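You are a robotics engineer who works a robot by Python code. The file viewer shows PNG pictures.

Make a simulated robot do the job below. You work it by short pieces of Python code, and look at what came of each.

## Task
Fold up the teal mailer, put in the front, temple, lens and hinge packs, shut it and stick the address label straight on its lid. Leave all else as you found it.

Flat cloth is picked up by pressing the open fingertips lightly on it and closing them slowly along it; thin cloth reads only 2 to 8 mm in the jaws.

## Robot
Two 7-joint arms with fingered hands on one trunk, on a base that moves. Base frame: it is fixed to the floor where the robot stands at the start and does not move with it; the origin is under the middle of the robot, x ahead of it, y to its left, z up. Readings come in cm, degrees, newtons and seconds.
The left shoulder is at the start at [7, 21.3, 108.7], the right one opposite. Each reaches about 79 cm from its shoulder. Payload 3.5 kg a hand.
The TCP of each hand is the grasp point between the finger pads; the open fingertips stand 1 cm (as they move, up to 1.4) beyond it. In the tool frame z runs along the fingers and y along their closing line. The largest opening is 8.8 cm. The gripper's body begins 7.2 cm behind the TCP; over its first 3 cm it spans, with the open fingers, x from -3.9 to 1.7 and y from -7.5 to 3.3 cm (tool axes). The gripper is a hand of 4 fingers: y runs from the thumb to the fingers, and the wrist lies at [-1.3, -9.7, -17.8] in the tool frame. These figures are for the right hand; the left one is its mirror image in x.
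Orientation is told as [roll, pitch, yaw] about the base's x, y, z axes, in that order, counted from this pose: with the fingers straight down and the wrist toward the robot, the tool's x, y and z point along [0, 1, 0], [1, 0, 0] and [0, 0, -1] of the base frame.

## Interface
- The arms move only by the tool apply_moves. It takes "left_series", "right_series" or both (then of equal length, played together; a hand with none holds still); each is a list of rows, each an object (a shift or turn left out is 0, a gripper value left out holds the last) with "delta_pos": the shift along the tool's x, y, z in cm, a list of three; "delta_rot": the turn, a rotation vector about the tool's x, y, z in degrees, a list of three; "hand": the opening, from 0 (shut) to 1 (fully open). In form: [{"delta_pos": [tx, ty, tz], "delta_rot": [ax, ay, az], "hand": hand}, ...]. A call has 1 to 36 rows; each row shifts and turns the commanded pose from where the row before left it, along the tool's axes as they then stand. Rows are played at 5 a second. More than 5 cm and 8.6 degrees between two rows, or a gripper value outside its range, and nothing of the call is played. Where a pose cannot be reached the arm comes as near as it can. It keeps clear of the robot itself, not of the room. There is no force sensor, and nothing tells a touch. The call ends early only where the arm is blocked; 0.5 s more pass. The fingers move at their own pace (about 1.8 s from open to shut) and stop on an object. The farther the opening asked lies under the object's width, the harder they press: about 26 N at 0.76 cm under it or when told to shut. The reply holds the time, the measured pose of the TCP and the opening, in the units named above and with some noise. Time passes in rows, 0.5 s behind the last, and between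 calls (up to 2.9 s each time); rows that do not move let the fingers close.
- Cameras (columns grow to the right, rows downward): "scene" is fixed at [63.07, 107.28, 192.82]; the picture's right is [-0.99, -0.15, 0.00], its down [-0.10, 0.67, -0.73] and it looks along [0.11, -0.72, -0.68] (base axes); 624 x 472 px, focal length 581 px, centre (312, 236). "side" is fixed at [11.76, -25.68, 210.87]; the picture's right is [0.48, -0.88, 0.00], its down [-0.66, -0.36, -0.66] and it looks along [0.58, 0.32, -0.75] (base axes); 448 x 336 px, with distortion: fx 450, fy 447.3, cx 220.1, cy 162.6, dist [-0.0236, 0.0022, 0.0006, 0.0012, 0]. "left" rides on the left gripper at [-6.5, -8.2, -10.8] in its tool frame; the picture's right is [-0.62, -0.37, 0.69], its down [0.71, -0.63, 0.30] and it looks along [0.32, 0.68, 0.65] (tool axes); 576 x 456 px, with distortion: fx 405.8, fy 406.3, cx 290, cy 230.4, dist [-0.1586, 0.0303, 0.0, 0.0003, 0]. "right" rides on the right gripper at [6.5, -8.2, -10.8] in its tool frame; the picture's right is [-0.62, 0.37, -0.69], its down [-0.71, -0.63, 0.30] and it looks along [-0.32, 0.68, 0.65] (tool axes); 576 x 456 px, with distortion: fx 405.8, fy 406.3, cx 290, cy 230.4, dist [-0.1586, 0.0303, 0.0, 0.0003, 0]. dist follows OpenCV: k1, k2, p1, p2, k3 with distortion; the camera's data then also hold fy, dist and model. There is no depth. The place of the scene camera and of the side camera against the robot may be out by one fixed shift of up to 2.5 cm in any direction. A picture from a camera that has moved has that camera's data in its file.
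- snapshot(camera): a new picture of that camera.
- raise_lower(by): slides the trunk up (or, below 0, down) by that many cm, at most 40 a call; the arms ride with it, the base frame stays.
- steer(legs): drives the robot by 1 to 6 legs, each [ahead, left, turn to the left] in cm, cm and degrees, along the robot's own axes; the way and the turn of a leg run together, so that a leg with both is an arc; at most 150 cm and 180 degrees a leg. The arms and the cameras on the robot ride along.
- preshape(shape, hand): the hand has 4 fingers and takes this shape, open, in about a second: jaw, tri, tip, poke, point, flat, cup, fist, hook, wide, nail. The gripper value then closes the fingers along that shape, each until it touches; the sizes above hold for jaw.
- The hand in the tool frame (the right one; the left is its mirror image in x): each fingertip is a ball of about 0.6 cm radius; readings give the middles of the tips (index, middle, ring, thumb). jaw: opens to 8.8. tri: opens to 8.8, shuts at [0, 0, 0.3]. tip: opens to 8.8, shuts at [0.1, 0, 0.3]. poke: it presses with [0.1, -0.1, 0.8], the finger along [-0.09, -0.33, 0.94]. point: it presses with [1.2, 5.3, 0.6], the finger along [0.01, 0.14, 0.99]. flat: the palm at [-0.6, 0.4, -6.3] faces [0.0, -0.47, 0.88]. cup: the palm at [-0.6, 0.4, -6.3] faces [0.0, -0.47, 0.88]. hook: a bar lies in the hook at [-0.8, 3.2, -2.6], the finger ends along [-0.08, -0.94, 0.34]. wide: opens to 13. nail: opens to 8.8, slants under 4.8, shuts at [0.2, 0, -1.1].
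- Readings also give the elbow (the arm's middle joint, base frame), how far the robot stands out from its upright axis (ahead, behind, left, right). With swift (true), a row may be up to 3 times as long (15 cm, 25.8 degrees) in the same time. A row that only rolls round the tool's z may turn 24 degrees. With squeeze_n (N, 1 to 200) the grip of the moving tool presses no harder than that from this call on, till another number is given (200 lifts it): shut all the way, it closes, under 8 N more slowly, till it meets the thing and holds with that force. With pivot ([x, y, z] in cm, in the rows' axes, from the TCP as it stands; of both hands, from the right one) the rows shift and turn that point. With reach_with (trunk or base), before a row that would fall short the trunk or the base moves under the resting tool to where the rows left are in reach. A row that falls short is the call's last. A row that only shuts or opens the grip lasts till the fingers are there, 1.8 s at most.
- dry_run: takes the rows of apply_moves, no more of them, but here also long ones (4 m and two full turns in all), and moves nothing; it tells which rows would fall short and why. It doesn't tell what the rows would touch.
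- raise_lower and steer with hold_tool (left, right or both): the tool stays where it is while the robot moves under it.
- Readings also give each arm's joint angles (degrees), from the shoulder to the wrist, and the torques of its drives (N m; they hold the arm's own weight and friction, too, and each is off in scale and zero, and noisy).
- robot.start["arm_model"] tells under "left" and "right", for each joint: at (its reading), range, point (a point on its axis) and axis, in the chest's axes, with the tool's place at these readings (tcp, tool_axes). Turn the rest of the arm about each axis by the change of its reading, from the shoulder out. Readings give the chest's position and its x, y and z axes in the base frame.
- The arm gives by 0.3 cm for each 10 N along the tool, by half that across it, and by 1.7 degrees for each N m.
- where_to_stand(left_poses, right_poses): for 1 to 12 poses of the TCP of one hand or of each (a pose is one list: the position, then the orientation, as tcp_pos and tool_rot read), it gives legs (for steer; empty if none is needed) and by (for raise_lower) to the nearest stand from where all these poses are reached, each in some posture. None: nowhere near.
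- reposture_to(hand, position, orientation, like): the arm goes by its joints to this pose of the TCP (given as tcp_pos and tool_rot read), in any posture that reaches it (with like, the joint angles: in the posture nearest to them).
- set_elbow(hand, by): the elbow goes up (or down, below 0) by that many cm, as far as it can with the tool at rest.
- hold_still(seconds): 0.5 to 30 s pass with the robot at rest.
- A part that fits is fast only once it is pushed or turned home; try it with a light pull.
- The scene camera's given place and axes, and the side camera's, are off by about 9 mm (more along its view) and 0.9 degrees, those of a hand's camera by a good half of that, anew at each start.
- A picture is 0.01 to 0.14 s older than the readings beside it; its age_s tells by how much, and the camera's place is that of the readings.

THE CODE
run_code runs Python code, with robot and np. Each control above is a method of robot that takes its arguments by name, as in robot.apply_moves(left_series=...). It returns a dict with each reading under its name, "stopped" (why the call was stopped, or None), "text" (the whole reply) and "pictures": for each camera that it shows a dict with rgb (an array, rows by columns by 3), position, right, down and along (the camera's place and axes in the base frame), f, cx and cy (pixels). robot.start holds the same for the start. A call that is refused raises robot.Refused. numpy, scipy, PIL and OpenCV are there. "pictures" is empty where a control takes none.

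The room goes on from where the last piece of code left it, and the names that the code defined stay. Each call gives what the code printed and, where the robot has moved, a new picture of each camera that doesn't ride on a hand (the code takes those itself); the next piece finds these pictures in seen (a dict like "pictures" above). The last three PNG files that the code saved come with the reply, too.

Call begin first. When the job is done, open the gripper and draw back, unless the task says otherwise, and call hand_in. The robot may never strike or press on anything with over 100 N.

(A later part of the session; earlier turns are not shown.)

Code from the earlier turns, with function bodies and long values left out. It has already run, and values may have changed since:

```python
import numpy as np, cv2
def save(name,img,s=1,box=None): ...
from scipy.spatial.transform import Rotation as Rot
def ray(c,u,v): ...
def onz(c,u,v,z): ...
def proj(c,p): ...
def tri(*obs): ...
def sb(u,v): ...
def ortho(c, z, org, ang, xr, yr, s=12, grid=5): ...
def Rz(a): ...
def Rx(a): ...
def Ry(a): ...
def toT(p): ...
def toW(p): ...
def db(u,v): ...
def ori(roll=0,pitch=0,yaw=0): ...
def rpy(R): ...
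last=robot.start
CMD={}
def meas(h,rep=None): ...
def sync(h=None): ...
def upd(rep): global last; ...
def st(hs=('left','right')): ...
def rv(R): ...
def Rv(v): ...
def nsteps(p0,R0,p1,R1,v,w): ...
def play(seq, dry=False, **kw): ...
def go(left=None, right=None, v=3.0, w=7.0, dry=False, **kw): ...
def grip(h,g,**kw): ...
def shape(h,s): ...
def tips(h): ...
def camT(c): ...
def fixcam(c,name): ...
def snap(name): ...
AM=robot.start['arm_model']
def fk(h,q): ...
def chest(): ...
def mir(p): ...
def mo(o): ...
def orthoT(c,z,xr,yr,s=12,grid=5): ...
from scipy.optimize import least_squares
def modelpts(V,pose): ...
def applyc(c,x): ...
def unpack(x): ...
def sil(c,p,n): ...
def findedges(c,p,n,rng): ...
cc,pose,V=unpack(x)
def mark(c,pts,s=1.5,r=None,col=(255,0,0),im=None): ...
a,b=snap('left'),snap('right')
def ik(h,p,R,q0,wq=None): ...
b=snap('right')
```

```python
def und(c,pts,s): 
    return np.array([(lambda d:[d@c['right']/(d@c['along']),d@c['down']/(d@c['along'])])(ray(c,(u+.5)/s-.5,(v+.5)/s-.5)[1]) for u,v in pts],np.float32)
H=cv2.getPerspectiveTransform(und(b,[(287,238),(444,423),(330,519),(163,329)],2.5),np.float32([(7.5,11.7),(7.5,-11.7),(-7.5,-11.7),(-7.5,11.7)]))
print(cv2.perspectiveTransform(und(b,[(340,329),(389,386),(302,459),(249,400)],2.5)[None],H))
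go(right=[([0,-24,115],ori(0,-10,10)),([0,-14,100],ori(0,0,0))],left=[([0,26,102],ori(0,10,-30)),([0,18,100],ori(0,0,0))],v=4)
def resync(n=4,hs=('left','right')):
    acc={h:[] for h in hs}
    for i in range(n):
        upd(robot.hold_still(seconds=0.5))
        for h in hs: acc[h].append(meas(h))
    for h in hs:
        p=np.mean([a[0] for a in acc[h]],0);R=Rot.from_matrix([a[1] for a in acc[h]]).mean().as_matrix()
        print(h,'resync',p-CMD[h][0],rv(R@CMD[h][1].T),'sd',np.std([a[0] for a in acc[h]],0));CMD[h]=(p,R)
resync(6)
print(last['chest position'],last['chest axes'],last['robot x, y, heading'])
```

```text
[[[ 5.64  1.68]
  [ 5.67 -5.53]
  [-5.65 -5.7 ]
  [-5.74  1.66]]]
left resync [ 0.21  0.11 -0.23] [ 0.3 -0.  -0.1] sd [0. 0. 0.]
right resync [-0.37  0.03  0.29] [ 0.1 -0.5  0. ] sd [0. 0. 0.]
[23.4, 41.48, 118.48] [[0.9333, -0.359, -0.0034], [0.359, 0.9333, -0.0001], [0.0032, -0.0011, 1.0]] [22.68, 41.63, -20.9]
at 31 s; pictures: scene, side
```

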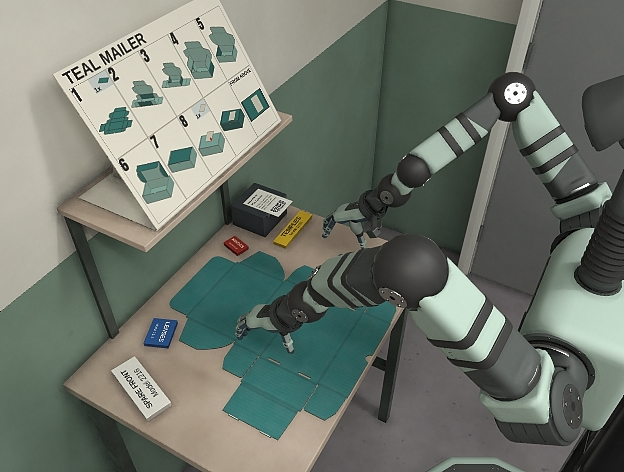

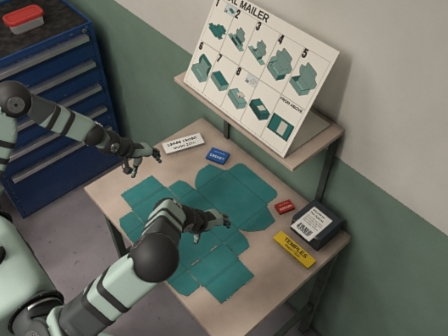

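```python
go(left=([0,14,98],ori(0,-25,-95)),right=([2,-12,100],ori(0,0,0)),v=4)
ims=[]
for s,gs in [('jaw',[1,0]),('nail',[1,0.4,0]),('poke',[1]),('point',[1]),('flat',[1])]:
    shape('right',s)
    for g in gs:
        if g!=1: grip('right',g)
        print(s,g,last['right_grip_width'],last['right_fingertips'])
        a=snap('left');u=proj(a,meas('right')[0]+[-2,0,6])
        im=mark(a,tips('right'),1.0,0.6);ims.append(im[:300,150:560])
print(u)
save('a.png',np.vstack([np.hstack(ims[:3]),np.hstack(ims[3:6]),np.hstack(ims[6:]+[ims[0]*0])]),1.3)
```

```text
jaw 1 8.78 [[0.44, 4.95, 0.25], [-0.93, 5.0, 0.34], [-2.32, 4.88, 0.03], [0.01, -5.04, 0.07]]
jaw 0 0.0 [[0.52, 0.14, 0.25], [-0.93, 0.16, 0.34], [-2.26, 0.32, 0.01], [-0.15, -0.51, 0.29]]
nail 1 7.98 [[0.14, 4.36, 0.42], [-0.68, -0.53, -3.69], [-2.11, -0.66, -4.43], [-0.1, -4.45, 0.28]]
nail 0.4 3.6 [[0.1, 2.3, -1.04], [-0.73, -0.26, -4.04], [-2.15, -0.62, -4.64], [-0.08, -2.54, -1.2]]
nail 0 0.01 [[0.39, 0.4, -0.9], [-0.7, -0.27, -3.92], [-2.15, -0.62, -4.64], [0.15, -0.62, -0.94]]
poke 1 0.01 [[0.19, 0.34, 0.3], [-0.81, -0.29, -3.62], [-2.07, -0.6, -4.13], [1.14, 0.07, -3.22]]
point 1 0.01 [[1.12, 5.31, 0.09], [-0.84, -0.59, -4.26], [-2.13, -1.01, -4.73], [1.62, 2.77, -2.2]]
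flat 1 0.01 [[1.02, 7.79, -1.71], [-0.94, 8.51, -1.11], [-2.7, 7.58, -1.28], [3.48, 4.72, -3.98]]
[196.64 105.78]
at 49 s; pictures: scene, side, a.png
```

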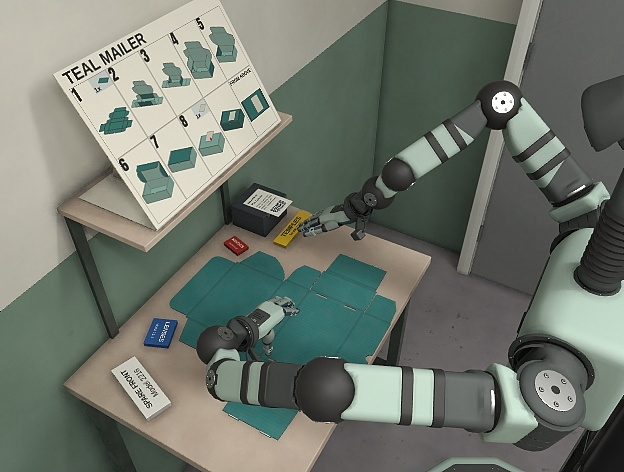

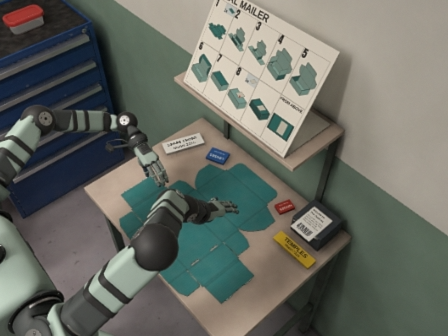

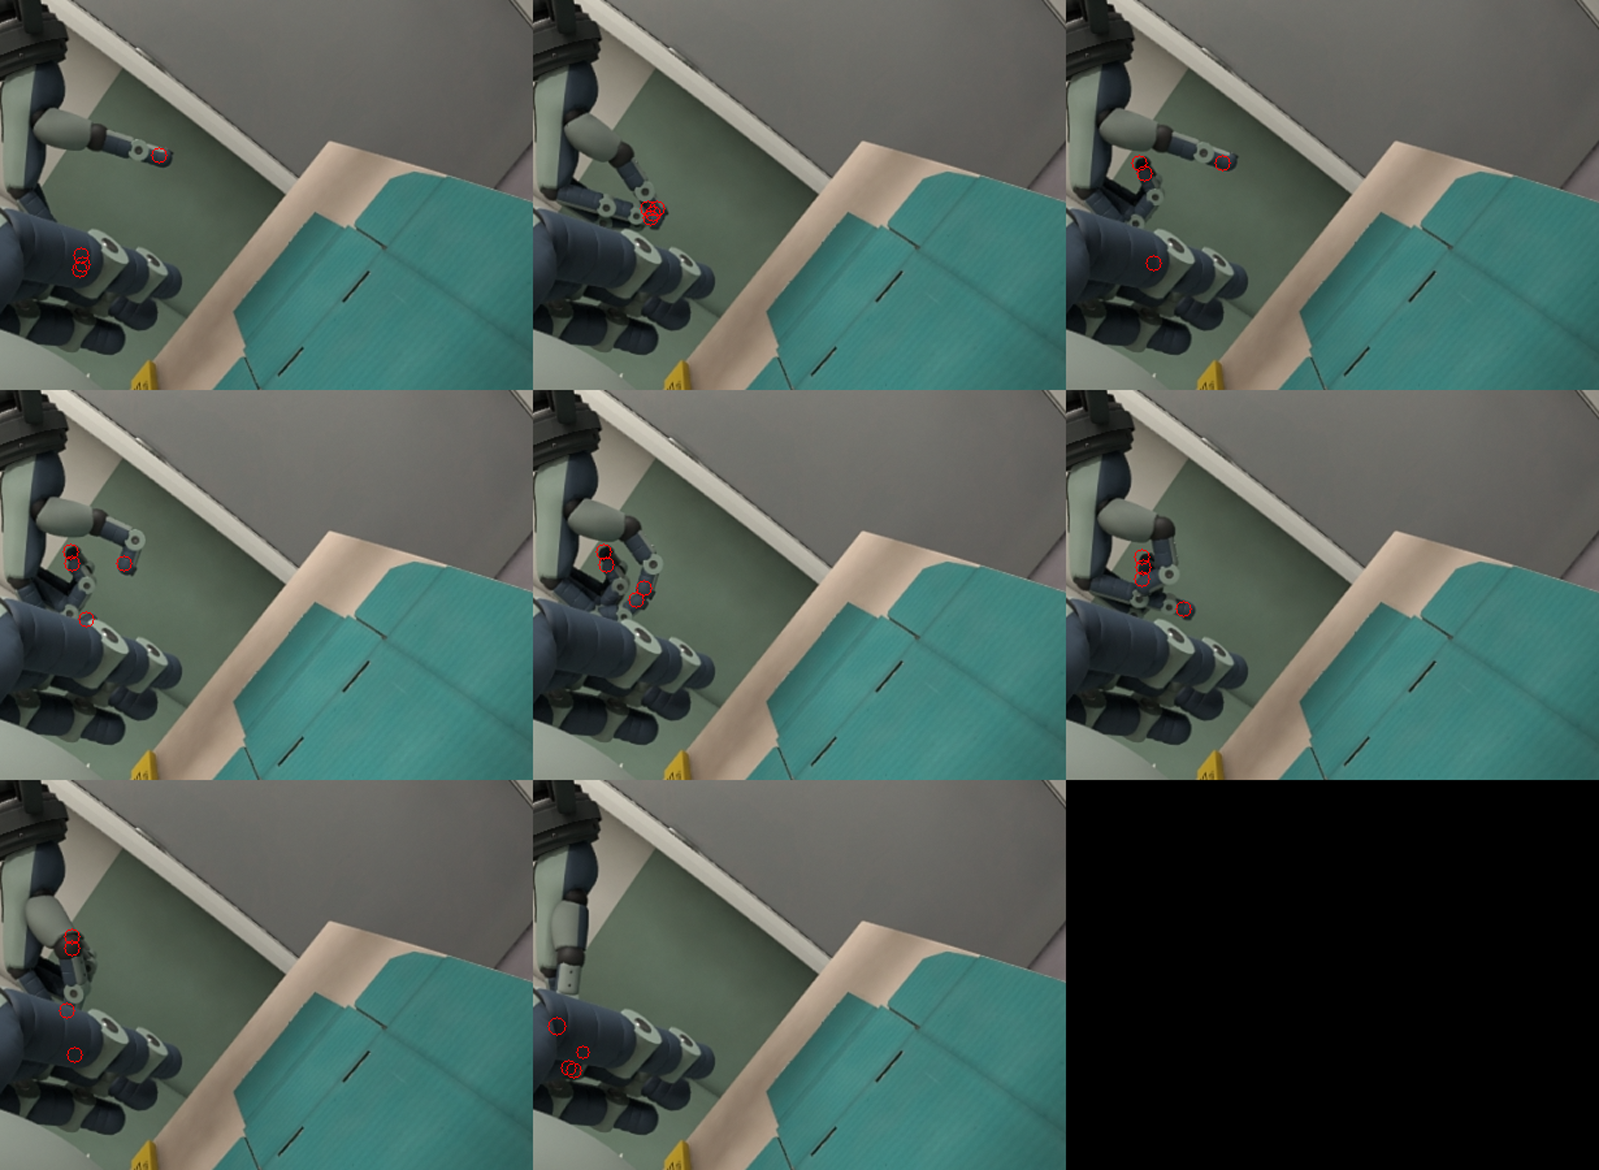

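```python
go(left=([4,10,102],ori(0,-35,-78)),v=4)
ims=[]
for s,gs in [('flat',[1]),('jaw',[1,0]),('nail',[0.4]),('poke',[1]),('point',[1])]:
    if s!='flat': shape('right',s)
    for g in gs:
        if g!=1: grip('right',g)
        a=snap('left')
        # view in right tool plane x=0 : y to the left, z down
        p,R=meas('right');sc=25
        Y,Zz=np.meshgrid(np.arange(10,-10,-1/sc),np.arange(-15,3,1/sc))
        pts=p+Y[...,None]*R[:,1]+Zz[...,None]*R[:,2]+0.3*R[:,0]
        uv=proj(a,pts.reshape(-1,3)).reshape(*Y.shape,2).astype(np.float32)
        im=cv2.remap(a['rgb'],uv[...,0],uv[...,1],cv2.INTER_CUBIC);im=(255*(im/255.)**0.7).astype(np.uint8)
        for yy in range(-10,11,2):
            for zz in range(-14,3,2): cv2.circle(im,(int((10-yy)*sc),int((zz+15)*sc)),3 if (yy==0 or zz==0) else 1,(255,255,0),-1)
        ims.append(im)
print(a['position'])
save('a.png',np.vstack([np.hstack(ims[:3]),np.hstack(ims[3:6])]),1)
```

```text
[ -4.91  20.14 106.14]
at 60 s; pictures: scene, side, a.png
```

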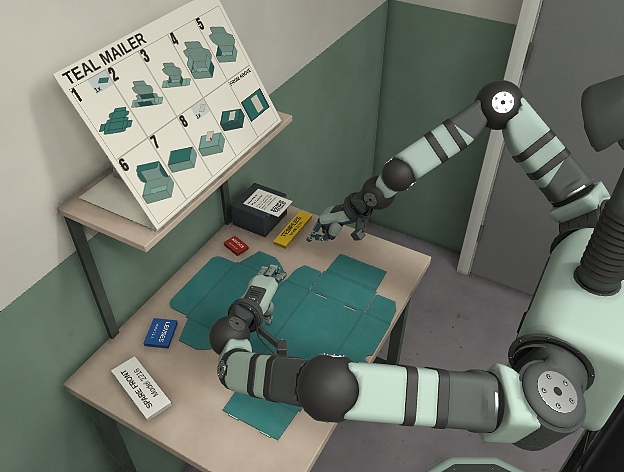

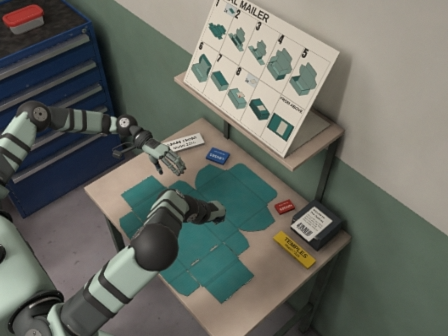

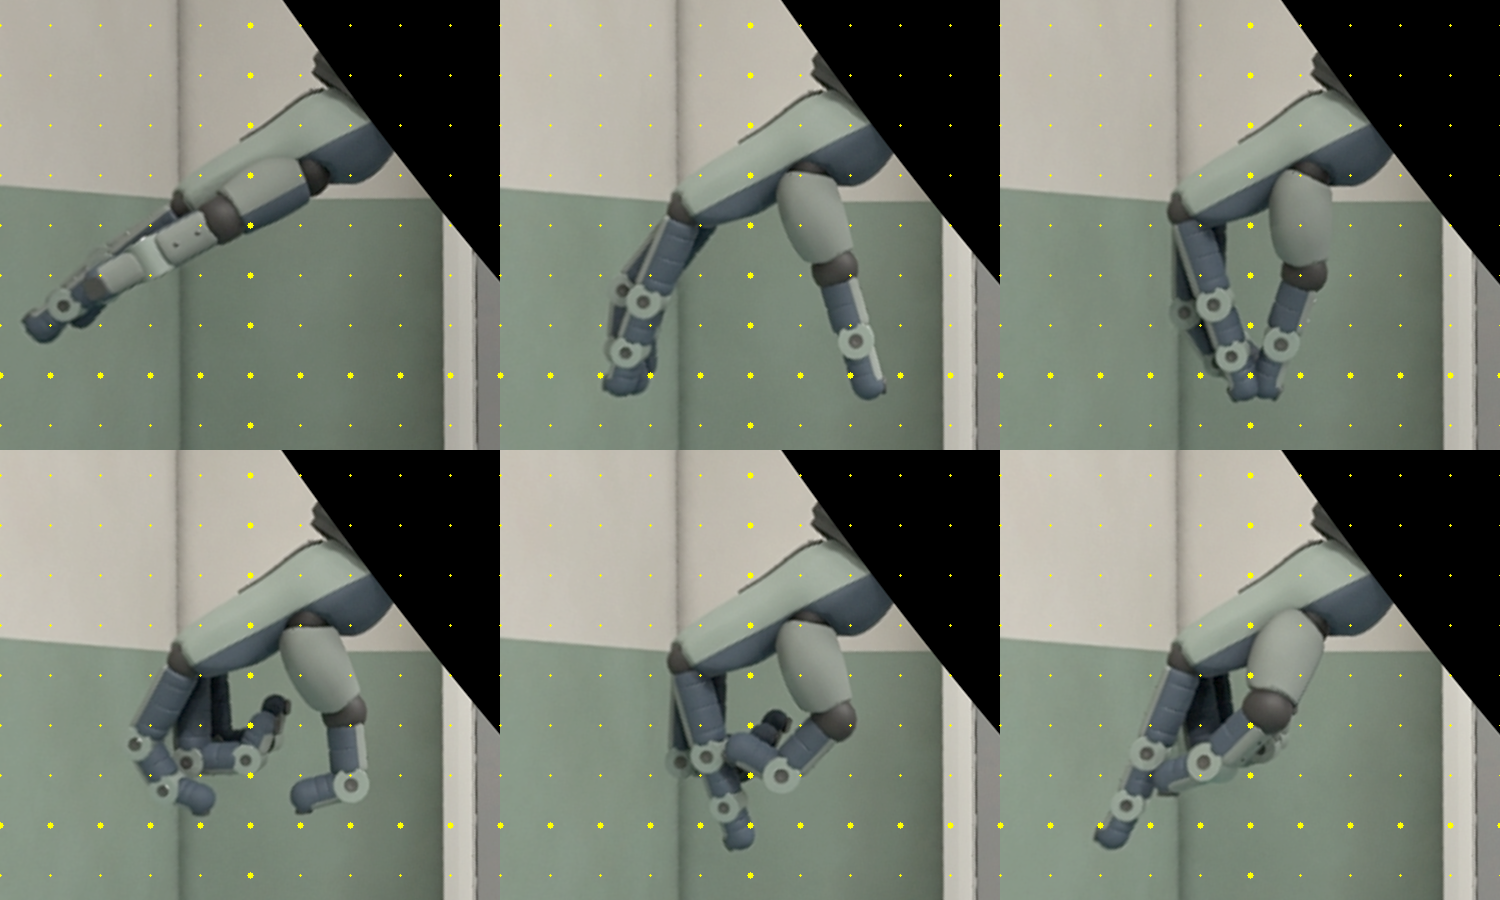

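```python
def wrench(h,rep=None):
    rep=rep or last
    p,R,pts,ax=fk(h,rep[h+'_joint angles']);c,C=chest()
    J=np.cross(ax,(p-pts)/100)@C.T
    return J,np.array(rep[h+'_joint torques'])
def force(h,t0):
    J,t=wrench(h);return -np.linalg.lstsq(J,t-t0,rcond=None)[0]
go(right=([0,-22,100],ori(0,0,0)),left=[([0,8,95],ori(0,0,-45)),([0,5,86],ori(0,0,-45))],v=3)
go(left=([0,5,84.6],))
t0=wrench('left')[1]
for z in np.arange(84.2,81.7,-0.3):
    go(left=([0,5,z],));p,R=meas('left');F=force('left',t0)
    print(round(z,2),p,rpy(R),tips('left')[:,2],F,last['left_fingertips'][1],last['left_fingertips'][3])
    if p[2]-z>0.45: break
```

```text
84.2 [-0.25  4.82 84.12] [  0.2   0.1 -45. ] [83.93 83.84 84.18 84.02] [-0.63  0.63  1.31] [0.92, 5.04, 0.27] [-0.01, -4.96, 0.11]
83.9 [-0.27  4.73 83.9 ] [  0.2   0.  -45. ] [83.72 83.63 83.97 83.79] [-0.86  0.55  1.7 ] [0.92, 5.04, 0.27] [-0.01, -4.96, 0.11]
83.6 [-0.19  4.72 83.59] [  0.2   0.  -45. ] [83.41 83.32 83.66 83.48] [-1.64  1.11  2.16] [0.92, 5.04, 0.27] [-0.01, -4.96, 0.11]
83.3 [-0.21  4.87 83.36] [  0.2   0.  -45. ] [83.18 83.09 83.43 83.25] [-1.29  0.94  1.93] [0.92, 5.04, 0.27] [-0.01, -4.96, 0.11]
83.0 [-0.16  4.84 83.31] [  0.3  -0.2 -44.9] [83.14 83.04 83.4  83.18] [-0.81 -0.24  3.91] [0.9, 4.9, 0.29] [-0.01, -4.96, 0.11]
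82.7 [-0.14  4.85 83.14] [  0.4  -0.6 -44.8] [83.01 82.91 83.27 82.98] [ 0.12 -0.31  4.61] [0.9, 4.9, 0.29] [-0.01, -4.96, 0.11]
82.4 [-0.1   4.62 83.08] [  0.3  -0.9 -44.9] [82.98 82.87 83.23 82.89] [-1.99  0.55  9.42] [0.9, 4.9, 0.29] [-0.01, -4.96, 0.11]
at 68 s; pictures: scene, side
```

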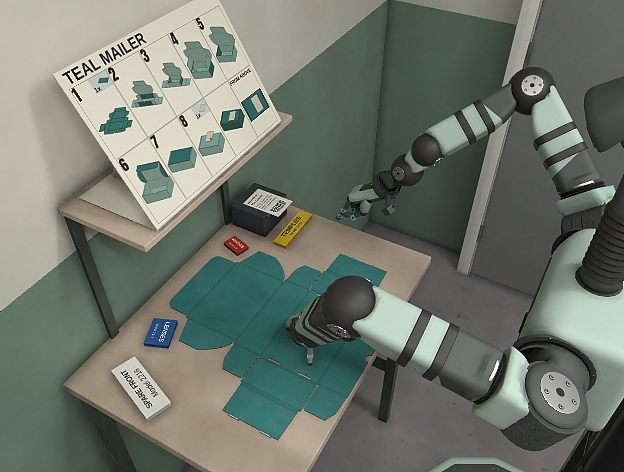

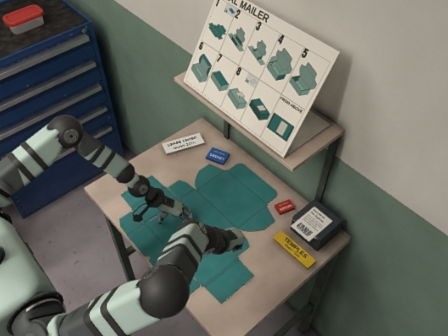

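```python
ZB=82.3;ZT=82.15
go(left=([-3.2,5,82.5],),v=0.6)
st()
b=snap('right');a=snap('left')
save('a.png',np.hstack([a['rgb'],b['rgb']]),1.5)
def fx(name): return fixcam(seen[name],name)
```

```text
l: p=[-3.03  4.74 83.02] rpy=[  0.5  -1.1 -44.7] w=8.77 jaw err=[ 0.17 -0.26  0.52] rerr=[-0.4 -1.1  0.3] q= [111   7  19  98  -8  13 -49] elb [-20.  23. 126.]
r: p=[  0.01 -21.99 100.09] rpy=[ 0.3  0.  -0. ] w=0.0 point err=[0.01 0.01 0.09] rerr=[ 0.3 -0.  -0. ] q= [136  29  31 109  35   7 -19] elb [-29. -36. 136.]
at 69 s; pictures: scene, side, a.png
```

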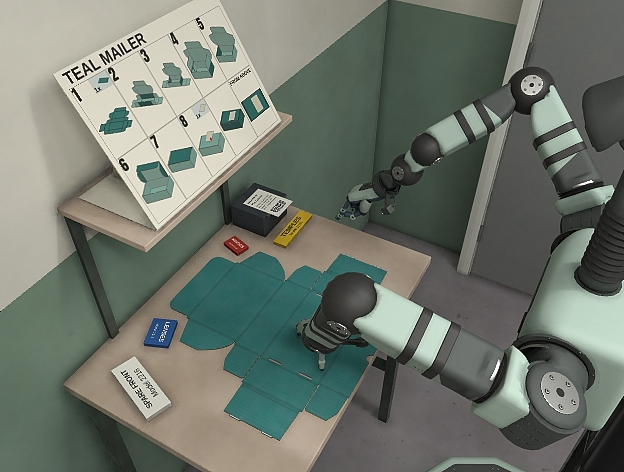

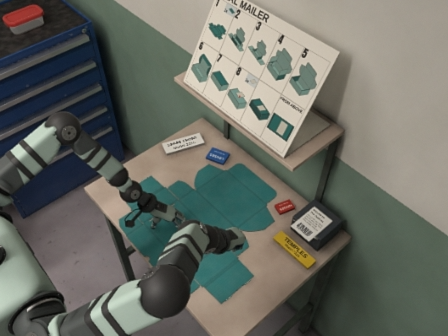

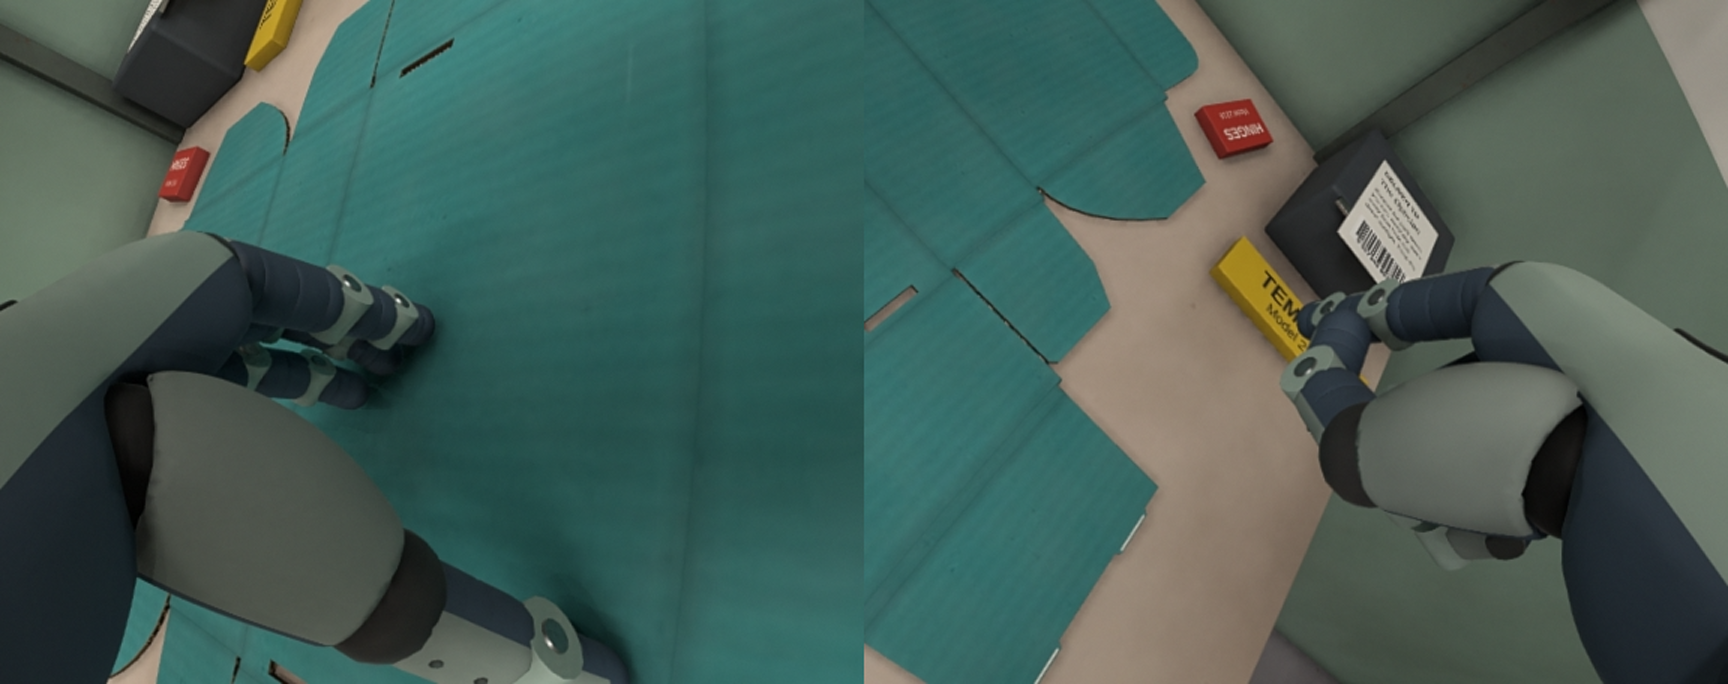

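```python
def my(P): return [(x,-y) for x,y in P]
def symp(P): return P+my(P)[::-1]
PAN={'base':(None,None,None,symp([(-7.5,11.65),(7.5,11.65)])),
 'F':('base',(-7.5,0),(0,1),symp([(-7.5,11.45),(-14.7,11.45),(-14.7,1),(-13.8,0.1)])),
 'B':('base',(7.5,0),(0,-1),symp([(7.5,11.45),(14.8,11.45)])),
 'lid':('B',(14.8,0),(0,-1),symp([(14.8,10.7),(29.4,10.7)])),
 'tuck':('lid',(29.4,0),(0,-1),symp([(29.4,10.25),(33.8,10.25),(35.4,9.5),(36.05,7.8)]))}
for n,sg in(('L',1),('R',-1)):
    f=lambda P:[(x,y*sg) for x,y in P]
    PAN['eF'+n]=('F',(0,11.45*sg),(sg,0),f([(-7.75,11.45),(-7.75,18.1),(-8.2,18.5),(-12.96,18.5),(-14.27,15.95),(-14.5,11.45)]))
    PAN['eB'+n]=('B',(0,11.45*sg),(sg,0),f([(7.75,11.45),(7.75,18.1),(8.2,18.5),(12.96,18.5),(14.27,15.95),(14.5,11.45)]))
    PAN['s'+n]=('base',(0,11.65*sg),(sg,0),f([(-7.6,11.65),(-7.6,19.25),(7.6,19.25),(7.6,11.65)]))
    PAN['p'+n]=('s'+n,(0,19.25*sg),(sg,0),f([(-7.2,19.25),(-7.2,19.9),(7.2,19.9),(7.2,19.25)]))
    PAN['i'+n]=('p'+n,(0,19.9*sg),(sg,0),f([(-7.2,19.9),(-6.9,27),(-5.4,27),(-5.2,27.35),(-2.8,27.35),(-2.6,27),(2.6,27),(2.8,27.35),(5.2,27.35),(5.4,27),(6.9,27),(7.2,19.9)]))
    PAN['w'+n]=('lid',(0,10.7*sg),(sg,0),f([(15,10.7),(15.5,12.4),(16.9,14.1),(18.8,15.7),(21,17.15),(26.4,17.15),(28.7,10.7)]))
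BOX=dict(x=-0.22,y=0.36,th=0.4,z=82.2);FOLD={k:0. for k in PAN}
def panelT(k,fold=None,box=None):
    fold=fold or FOLD;box=box or BOX
    par,pt,ax,_=PAN[k]
    if par is None: return Rz(box['th']),np.array([box['x'],box['y'],box['z']])
    Rp,tp=panelT(par,fold,box);Q=Rv(np.array([*ax,0.])*fold[k]);pt=np.array([*pt,0.])
    return Rp@Q,tp+Rp@(pt-Q@pt)
def ppt(k,p,fold=None,box=None):
    R,t=panelT(k,fold,box);p=np.array(p,float)
    if p.shape[-1]==2: p=np.concatenate([p,np.zeros(p.shape[:-1]+(1,))],-1)
    return p@R.T+t
def over(c,s=1.5,keys=None,fold=None,box=None,col=(255,60,60),im=None):
    if im is None: im=cv2.resize(np.ascontiguousarray(c['rgb']),None,fx=s,fy=s,interpolation=cv2.INTER_CUBIC)
    for k in (keys or PAN):
        Pp=ppt(k,PAN[k][3],fold,box)
        for i in range(len(Pp)):
            A,B=Pp[i],Pp[(i+1)%len(Pp)];n=max(2,int(np.linalg.norm(A-B)/0.5));Q=A+(B-A)*np.linspace(0,1,n)[:,None]
            d=Q-c['position'];ok=(d@c['along'])/np.linalg.norm(d,axis=1)>0.66
            for u in (np.atleast_2d(proj(c,Q))[ok]+.5)*s-.5: cv2.circle(im,(int(round(u[0])),int(round(u[1]))),1 if s>2.6 or 'id' in c else 0,col,-1)
    return im
def fitflat(cams,rng=(1.5,0.8,0.5)):
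    pose=np.array([BOX['x'],BOX['y'],BOX['th']])
    for r_ in rng:
        p,n=modelpts(V,np.r_[pose,82.15]);obs=[findedges(c,p,n,r_) for c in cams]
        def res(x):
            p,n=modelpts(V,np.r_[x,82.15]);R=[]
            for c,o in zip(cams,obs):
                if len(o)<2: continue
                k=o[:,0].astype(int);q=sil(c,p[k],n[k]);u=proj(c,q);t=proj(c,q+0.1*np.cross([0,0,1],n[k]))-u
                t/=np.linalg.norm(t,axis=1)[:,None];e=o[:,1:]-u;R.append((e[:,0]*t[:,1]-e[:,1]*t[:,0]))
            return np.concatenate(R)
        s=least_squares(res,pose,loss='soft_l1',f_scale=0.7);pose=s.x
    print('fit',pose,[len(o) for o in obs],np.median(abs(s.fun)));BOX.update(x=pose[0],y=pose[1],th=pose[2])
fitflat([fx('scene'),fx('side'),b])
```

```text
fit [-0.45  0.35  0.57] [153, 107, 55] 0.0975174548325955
at 69 s; pictures: none, as the robot has not moved
```

```python
shape('right','nail');grip('right',0.4)
def at(pt,R,off): return np.array(pt,float)-R@np.array(off,float)
NT=np.array([-0.08,-1.8,-0.5])  # thumb nail tip (tool)
Rn=ori(0,-6,90)
e=ppt('eFR',[-10.9,-18.5]);print(e)
p0=at([e[0],e[1]-0.9,ZT],Rn,NT)
go(right=[([-5,-22,95],ori(0,-6,60)),(p0+[0,0,4],Rn)],v=4)
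go(right=(p0+[0,0,1.0],Rn),v=1)
st(['right']);print(last['right_fingertips'])
t0=wrench('right')[1]
for dz in [0.6,0.3,0.0,-0.3]:
    go(right=(p0+[0,0,dz],));p,R=meas('right')
    print(dz,p-p0,tips('right')[[0,3],2],force('right',t0),last['right_fingertips'][3])
b=snap('right');a=snap('left')
save('a.png',over(b,2.2))
```

```text
[-11.17 -18.26  82.2 ]
r: p=[-11.36 -17.31  82.73] rpy=[ 0.  -6.2 89.9] w=3.53 nail err=[-0.12  0.01 -0.11] rerr=[ 0.2 -0.  -0.1] q= [ 108   36   21   98   -9  -28 -111] elb [-25. -39. 123.]
[[0.05, 2.34, -1.04], [-0.71, -0.36, -3.91], [-2.06, -0.59, -4.59], [0.07, -2.41, -1.16]]
0.6 [-0.2   0.03  0.56] [83.68 83.3 ] [-0.61  0.13 -0.6 ] [0.07, -2.41, -1.16]
0.3 [-0.23  0.21  0.34] [83.46 83.08] [-0.44 -0.32 -0.16] [0.07, -2.41, -1.16]
0.0 [-0.24  0.03 -0.01] [83.11 82.73] [ 0.15  0.76 -1.87] [0.07, -2.41, -1.16]
-0.3 [-0.13 -0.01 -0.12] [83.   82.69] [ 0.78  0.69 -0.06] [0.06, -2.37, -1.22]
at 80 s; pictures: scene, side, a.png
```

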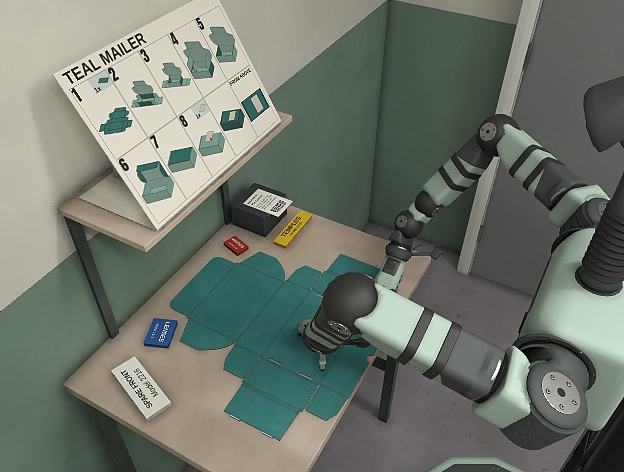

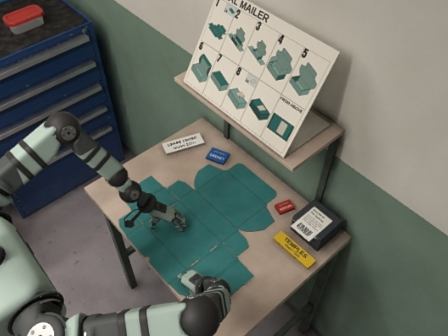

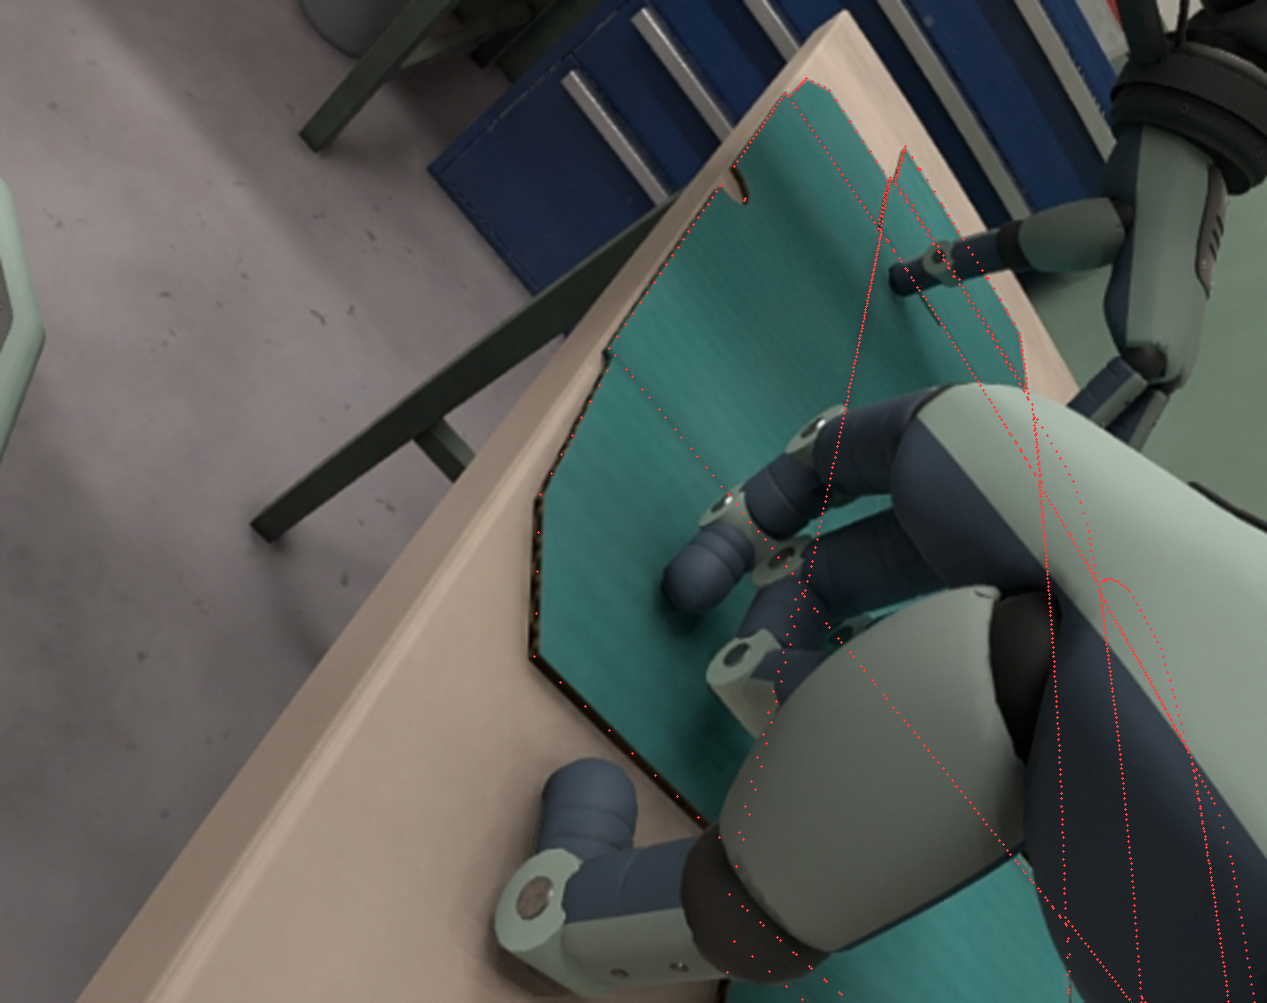

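```python
ims=[]
for dy in [0.8,1.3,1.8]:
    go(right=(p0+[0,dy,-0.3],),v=0.3);p,R=meas('right')
    print(dy,p-p0,tips('right')[[0,3],2],force('right',t0),last['right_fingertips'][3],last['right_fingertips'][0])
    b=snap('right');ims.append(over(b,2.2,['eFR','F'])[300:1000,400:950])
save('a.png',np.hstack(ims))
```

```text
0.8 [-0.16  0.77 -0.13] [82.99 82.68] [ 0.3  -1.73  2.52] [0.06, -2.37, -1.22] [0.05, 2.34, -1.04]
1.3 [-0.13  1.17 -0.13] [82.98 82.5 ] [ 0.08 -2.58  3.04] [0.09, -2.51, -1.05] [0.05, 2.34, -1.04]
1.8 [-0.04  1.5  -0.02] [83.09 82.61] [-0.65 -6.92  6.68] [0.09, -2.51, -1.05] [0.05, 2.34, -1.04]
at 82 s; pictures: scene, side, a.png
```

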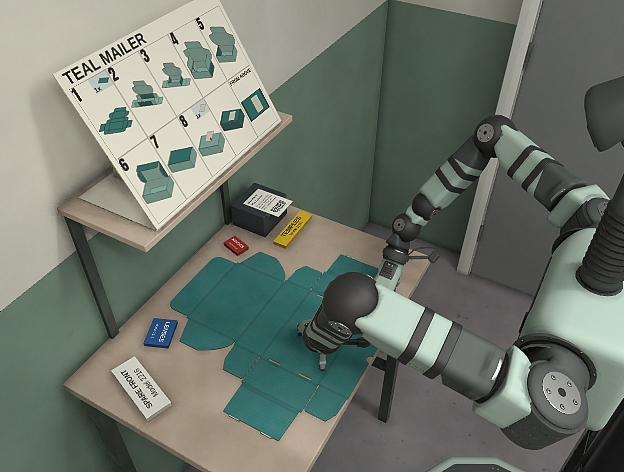

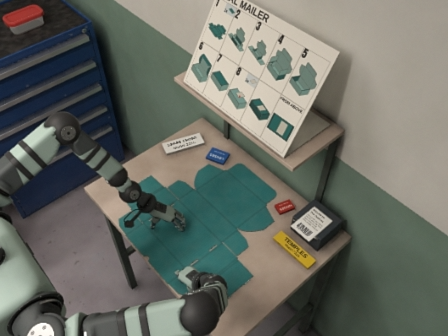

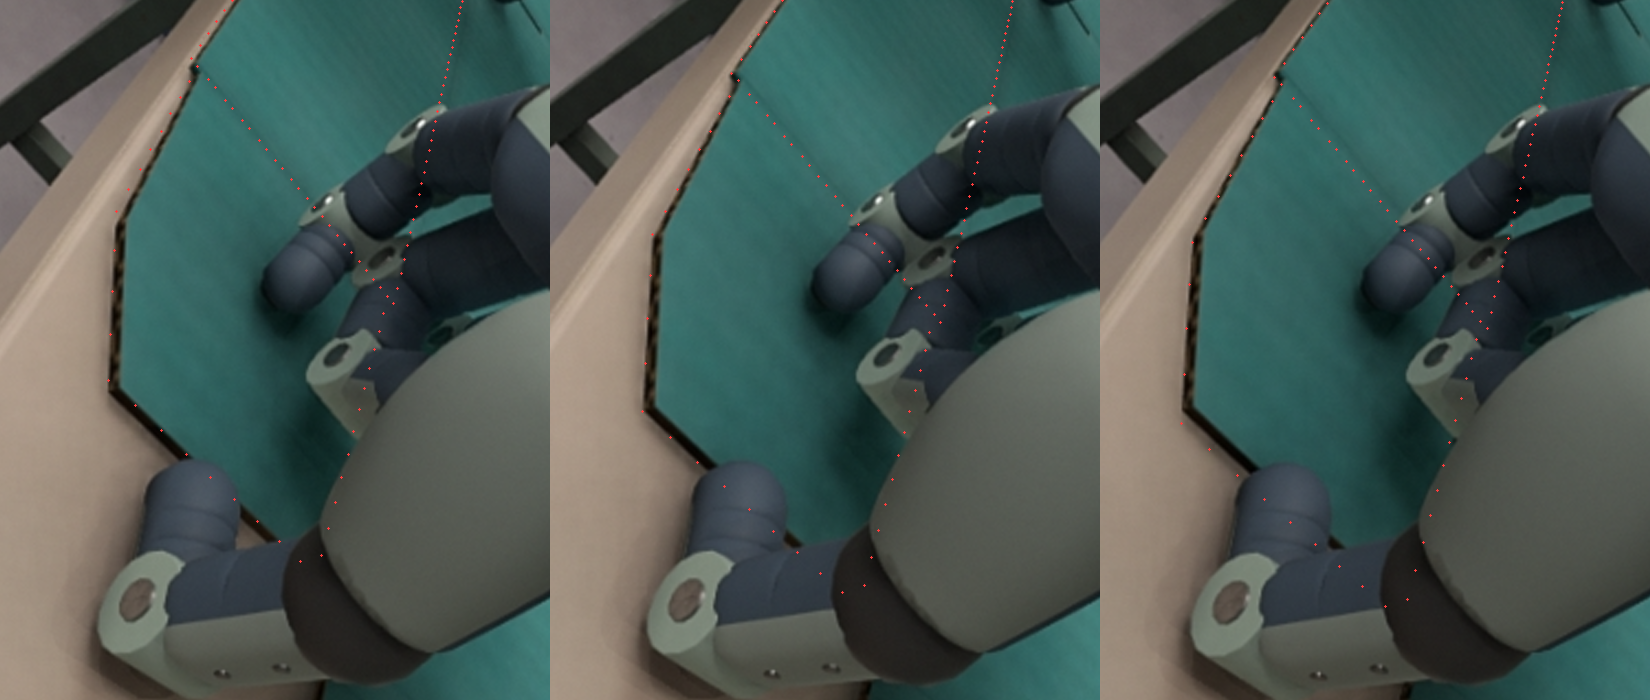

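```python
ims=[]
for dy,dz in [(1.75,0.2),(1.8,0.7),(1.95,1.4)]:
    go(right=(p0+[0,dy,dz],),v=0.25);p,R=meas('right')
    print(dy,p-p0,tips('right')[[0,3],2],force('right',t0),last['right_fingertips'][3],last['right_fingertips'][0])
    b=snap('right');ims.append(over(b,2.2,['eFR','F'])[300:1000,400:950])
save('a.png',np.hstack(ims))
```

```text
1.75 [-0.06  1.61  0.07] [83.19 82.69] [ 0.16 -2.47 -2.21] [0.09, -2.51, -1.05] [0.05, 2.34, -1.04]
1.8 [-0.29  1.74  0.63] [83.75 83.39] [ 0.72 -1.83 -2.31] [0.2, -2.26, -1.16] [0.05, 2.34, -1.04]
1.95 [-0.14  1.94  1.42] [84.54 84.09] [ 0.99 -1.02 -3.  ] [0.21, -2.43, -1.09] [0.05, 2.34, -1.04]
at 86 s; pictures: scene, side, a.png
```

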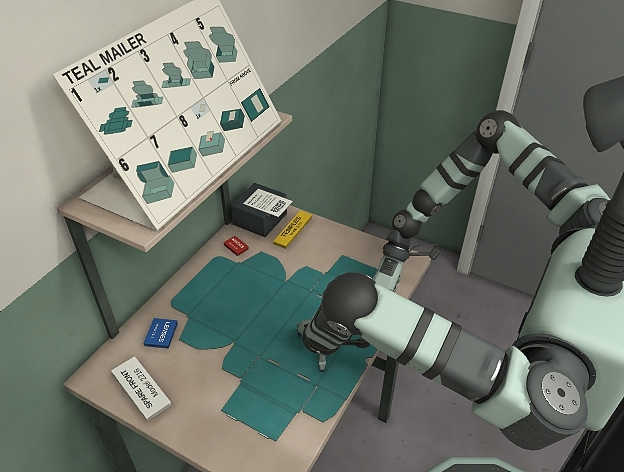

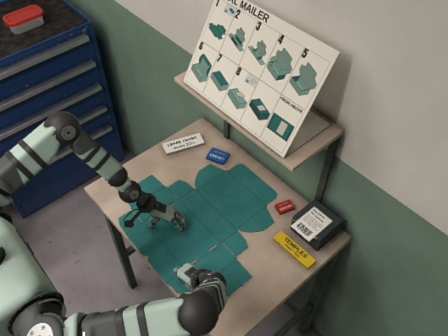

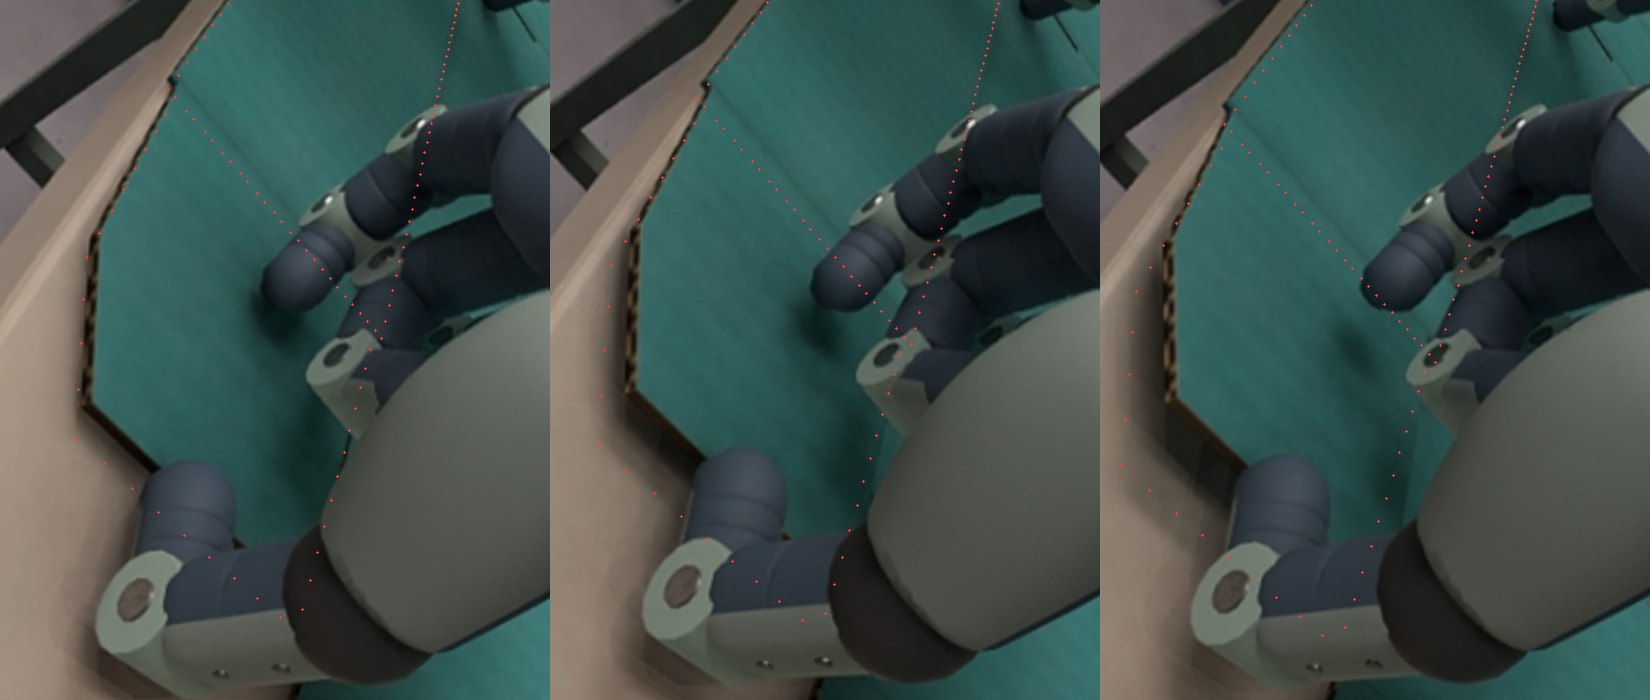

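```python
fitflat([fx('scene'),fx('side')])
def polar(k,p):
    # (along crease, r, angle) of world point about hinge of panel k, in parent's frame
    par,pt,ax,_=PAN[k];R,t=panelT(par);q=(np.array(p)-t)@R-np.array([*pt,0]);ax=np.array([*ax,0.]);o=np.cross([0,0,1],ax)
    return q@ax,np.hypot(q@o,q[2]),np.degrees(np.arctan2(q[2],q@o))
def unpolar(k,s,r,ph,off=0):
    # off: offset along the panel's inner normal (negative = outside/under)
    par,pt,ax,_=PAN[k];R,t=panelT(par);ax=np.array([*ax,0.]);o=np.cross([0,0,1],ax);a=np.radians(ph);z=np.array([0,0,1.])
    return R@(np.array([*pt,0])+s*ax+r*(o*np.cos(a)+z*np.sin(a))+off*(z*np.cos(a)-o*np.sin(a)))+t
nt=CMD['right'][0]+Rn@NT;s_,r_,ph=polar('eFR',nt);print(s_,r_,ph)
go(right=[(at(unpolar('eFR',s_,r_,a),Rn,NT),) for a in np.arange(ph+4,52,4)],v=1)
b=snap('right');FOLD['eFR']=50;i1=over(b,1.5,['eFR','F']);st()
go(right=(CMD['right'][0]+[0,-3.0,0.0],),v=0.6)
b=snap('right');i2=over(b,1.5,['eFR','F'])
save('a.png',np.hstack([i1,i2]))
```

```text
fit [-0.46  0.67 -0.56] [150, 114] 0.063185411767275
10.532205438711392 6.676428834168514 11.665867228297426
l: p=[-3.27  4.77 83.13] rpy=[  0.4  -1.2 -44.8] w=8.21 jaw err=[-0.07 -0.23  0.63] rerr=[-0.6 -1.1  0.2] q= [112   8  18  99  -8  13 -49] elb [-20.  23. 127.]
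r: p=[-11.46 -12.9   87.07] rpy=[ 0.  -6.1 89.8] w=3.43 nail err=[-0.24  0.07 -0.06] rerr=[ 0.1 -0.  -0.2] q= [ 114   33   24  104   -7  -25 -104] elb [-24. -37. 126.]
at 91 s; pictures: scene, side, a.png
```

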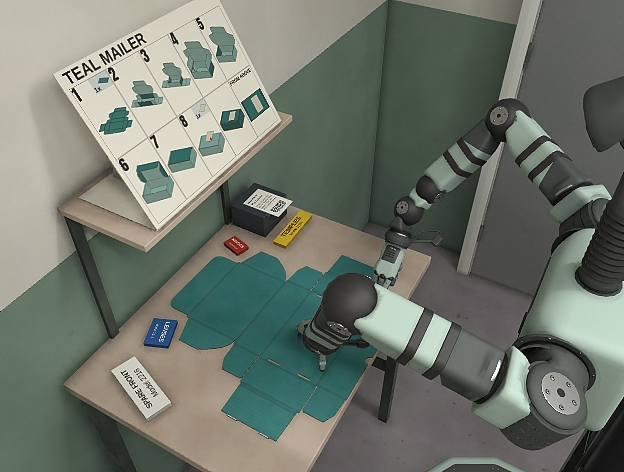

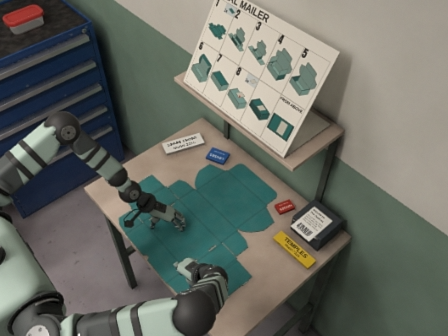

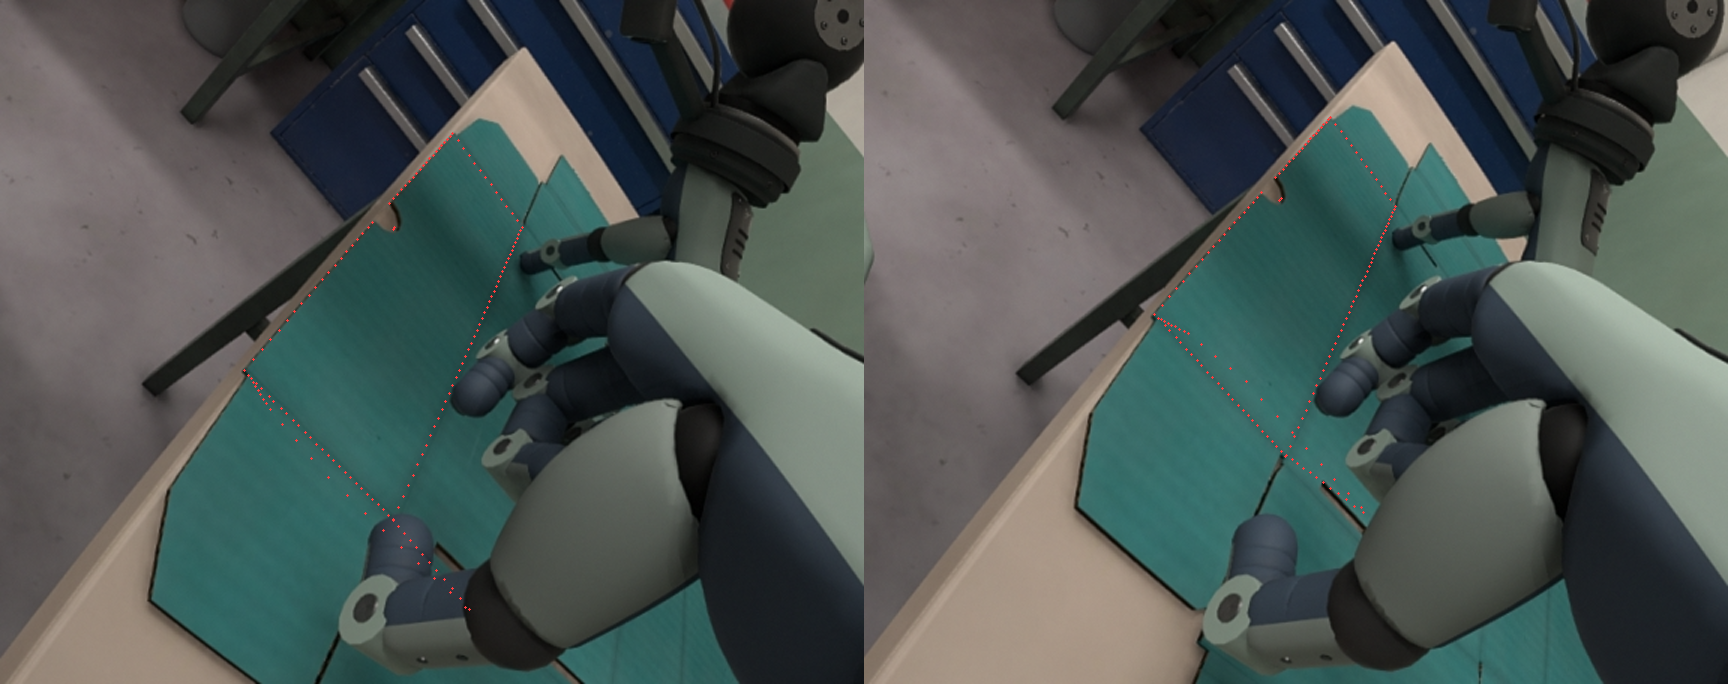

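```python
FOLD['eFR']=0
fitflat([fx('scene'),fx('side')])
e=ppt('eFR',[-10.7,-18.5]);p0=at([e[0],e[1]-0.6,ZT],Rn,NT)
go(right=[(p0+[0,0,2],),(p0+[0,0,0.6],)],v=2)
go(right=(p0+[0,0,-0.25],),v=0.3)
go(right=(p0+[0,0.7,-0.25],),v=0.3)
print(last['right_fingertips'],force('right',t0))
ims=[over(snap('right'),1.5,['eFR','F'])[150:684,150:650]]
grip('right',0.25,squeeze_n=3)
print(last['right_fingertips'],last['right_grip_width'],force('right',t0),meas('right')[0]-p0)
ims.append(over(snap('right'),1.5,['eFR','F'])[150:684,150:650])
save('a.png',np.hstack(ims),1.5)
```

```text
fit [-0.46  0.67 -0.57] [150, 117] 0.0631571983388457
[[0.05, 2.34, -1.04], [-0.71, -0.36, -3.91], [-2.06, -0.59, -4.59], [0.11, -2.51, -1.21]] [-0.6  -1.05  2.72]
[[0.16, 1.58, -1.04], [-0.68, -0.3, -4.37], [-2.19, -0.51, -4.95], [0.05, -2.11, -1.25]] 2.53 [ 1.04 -1.67 -0.15] [-0.02  0.59 -0.12]
at 97 s; pictures: scene, side, a.png
```

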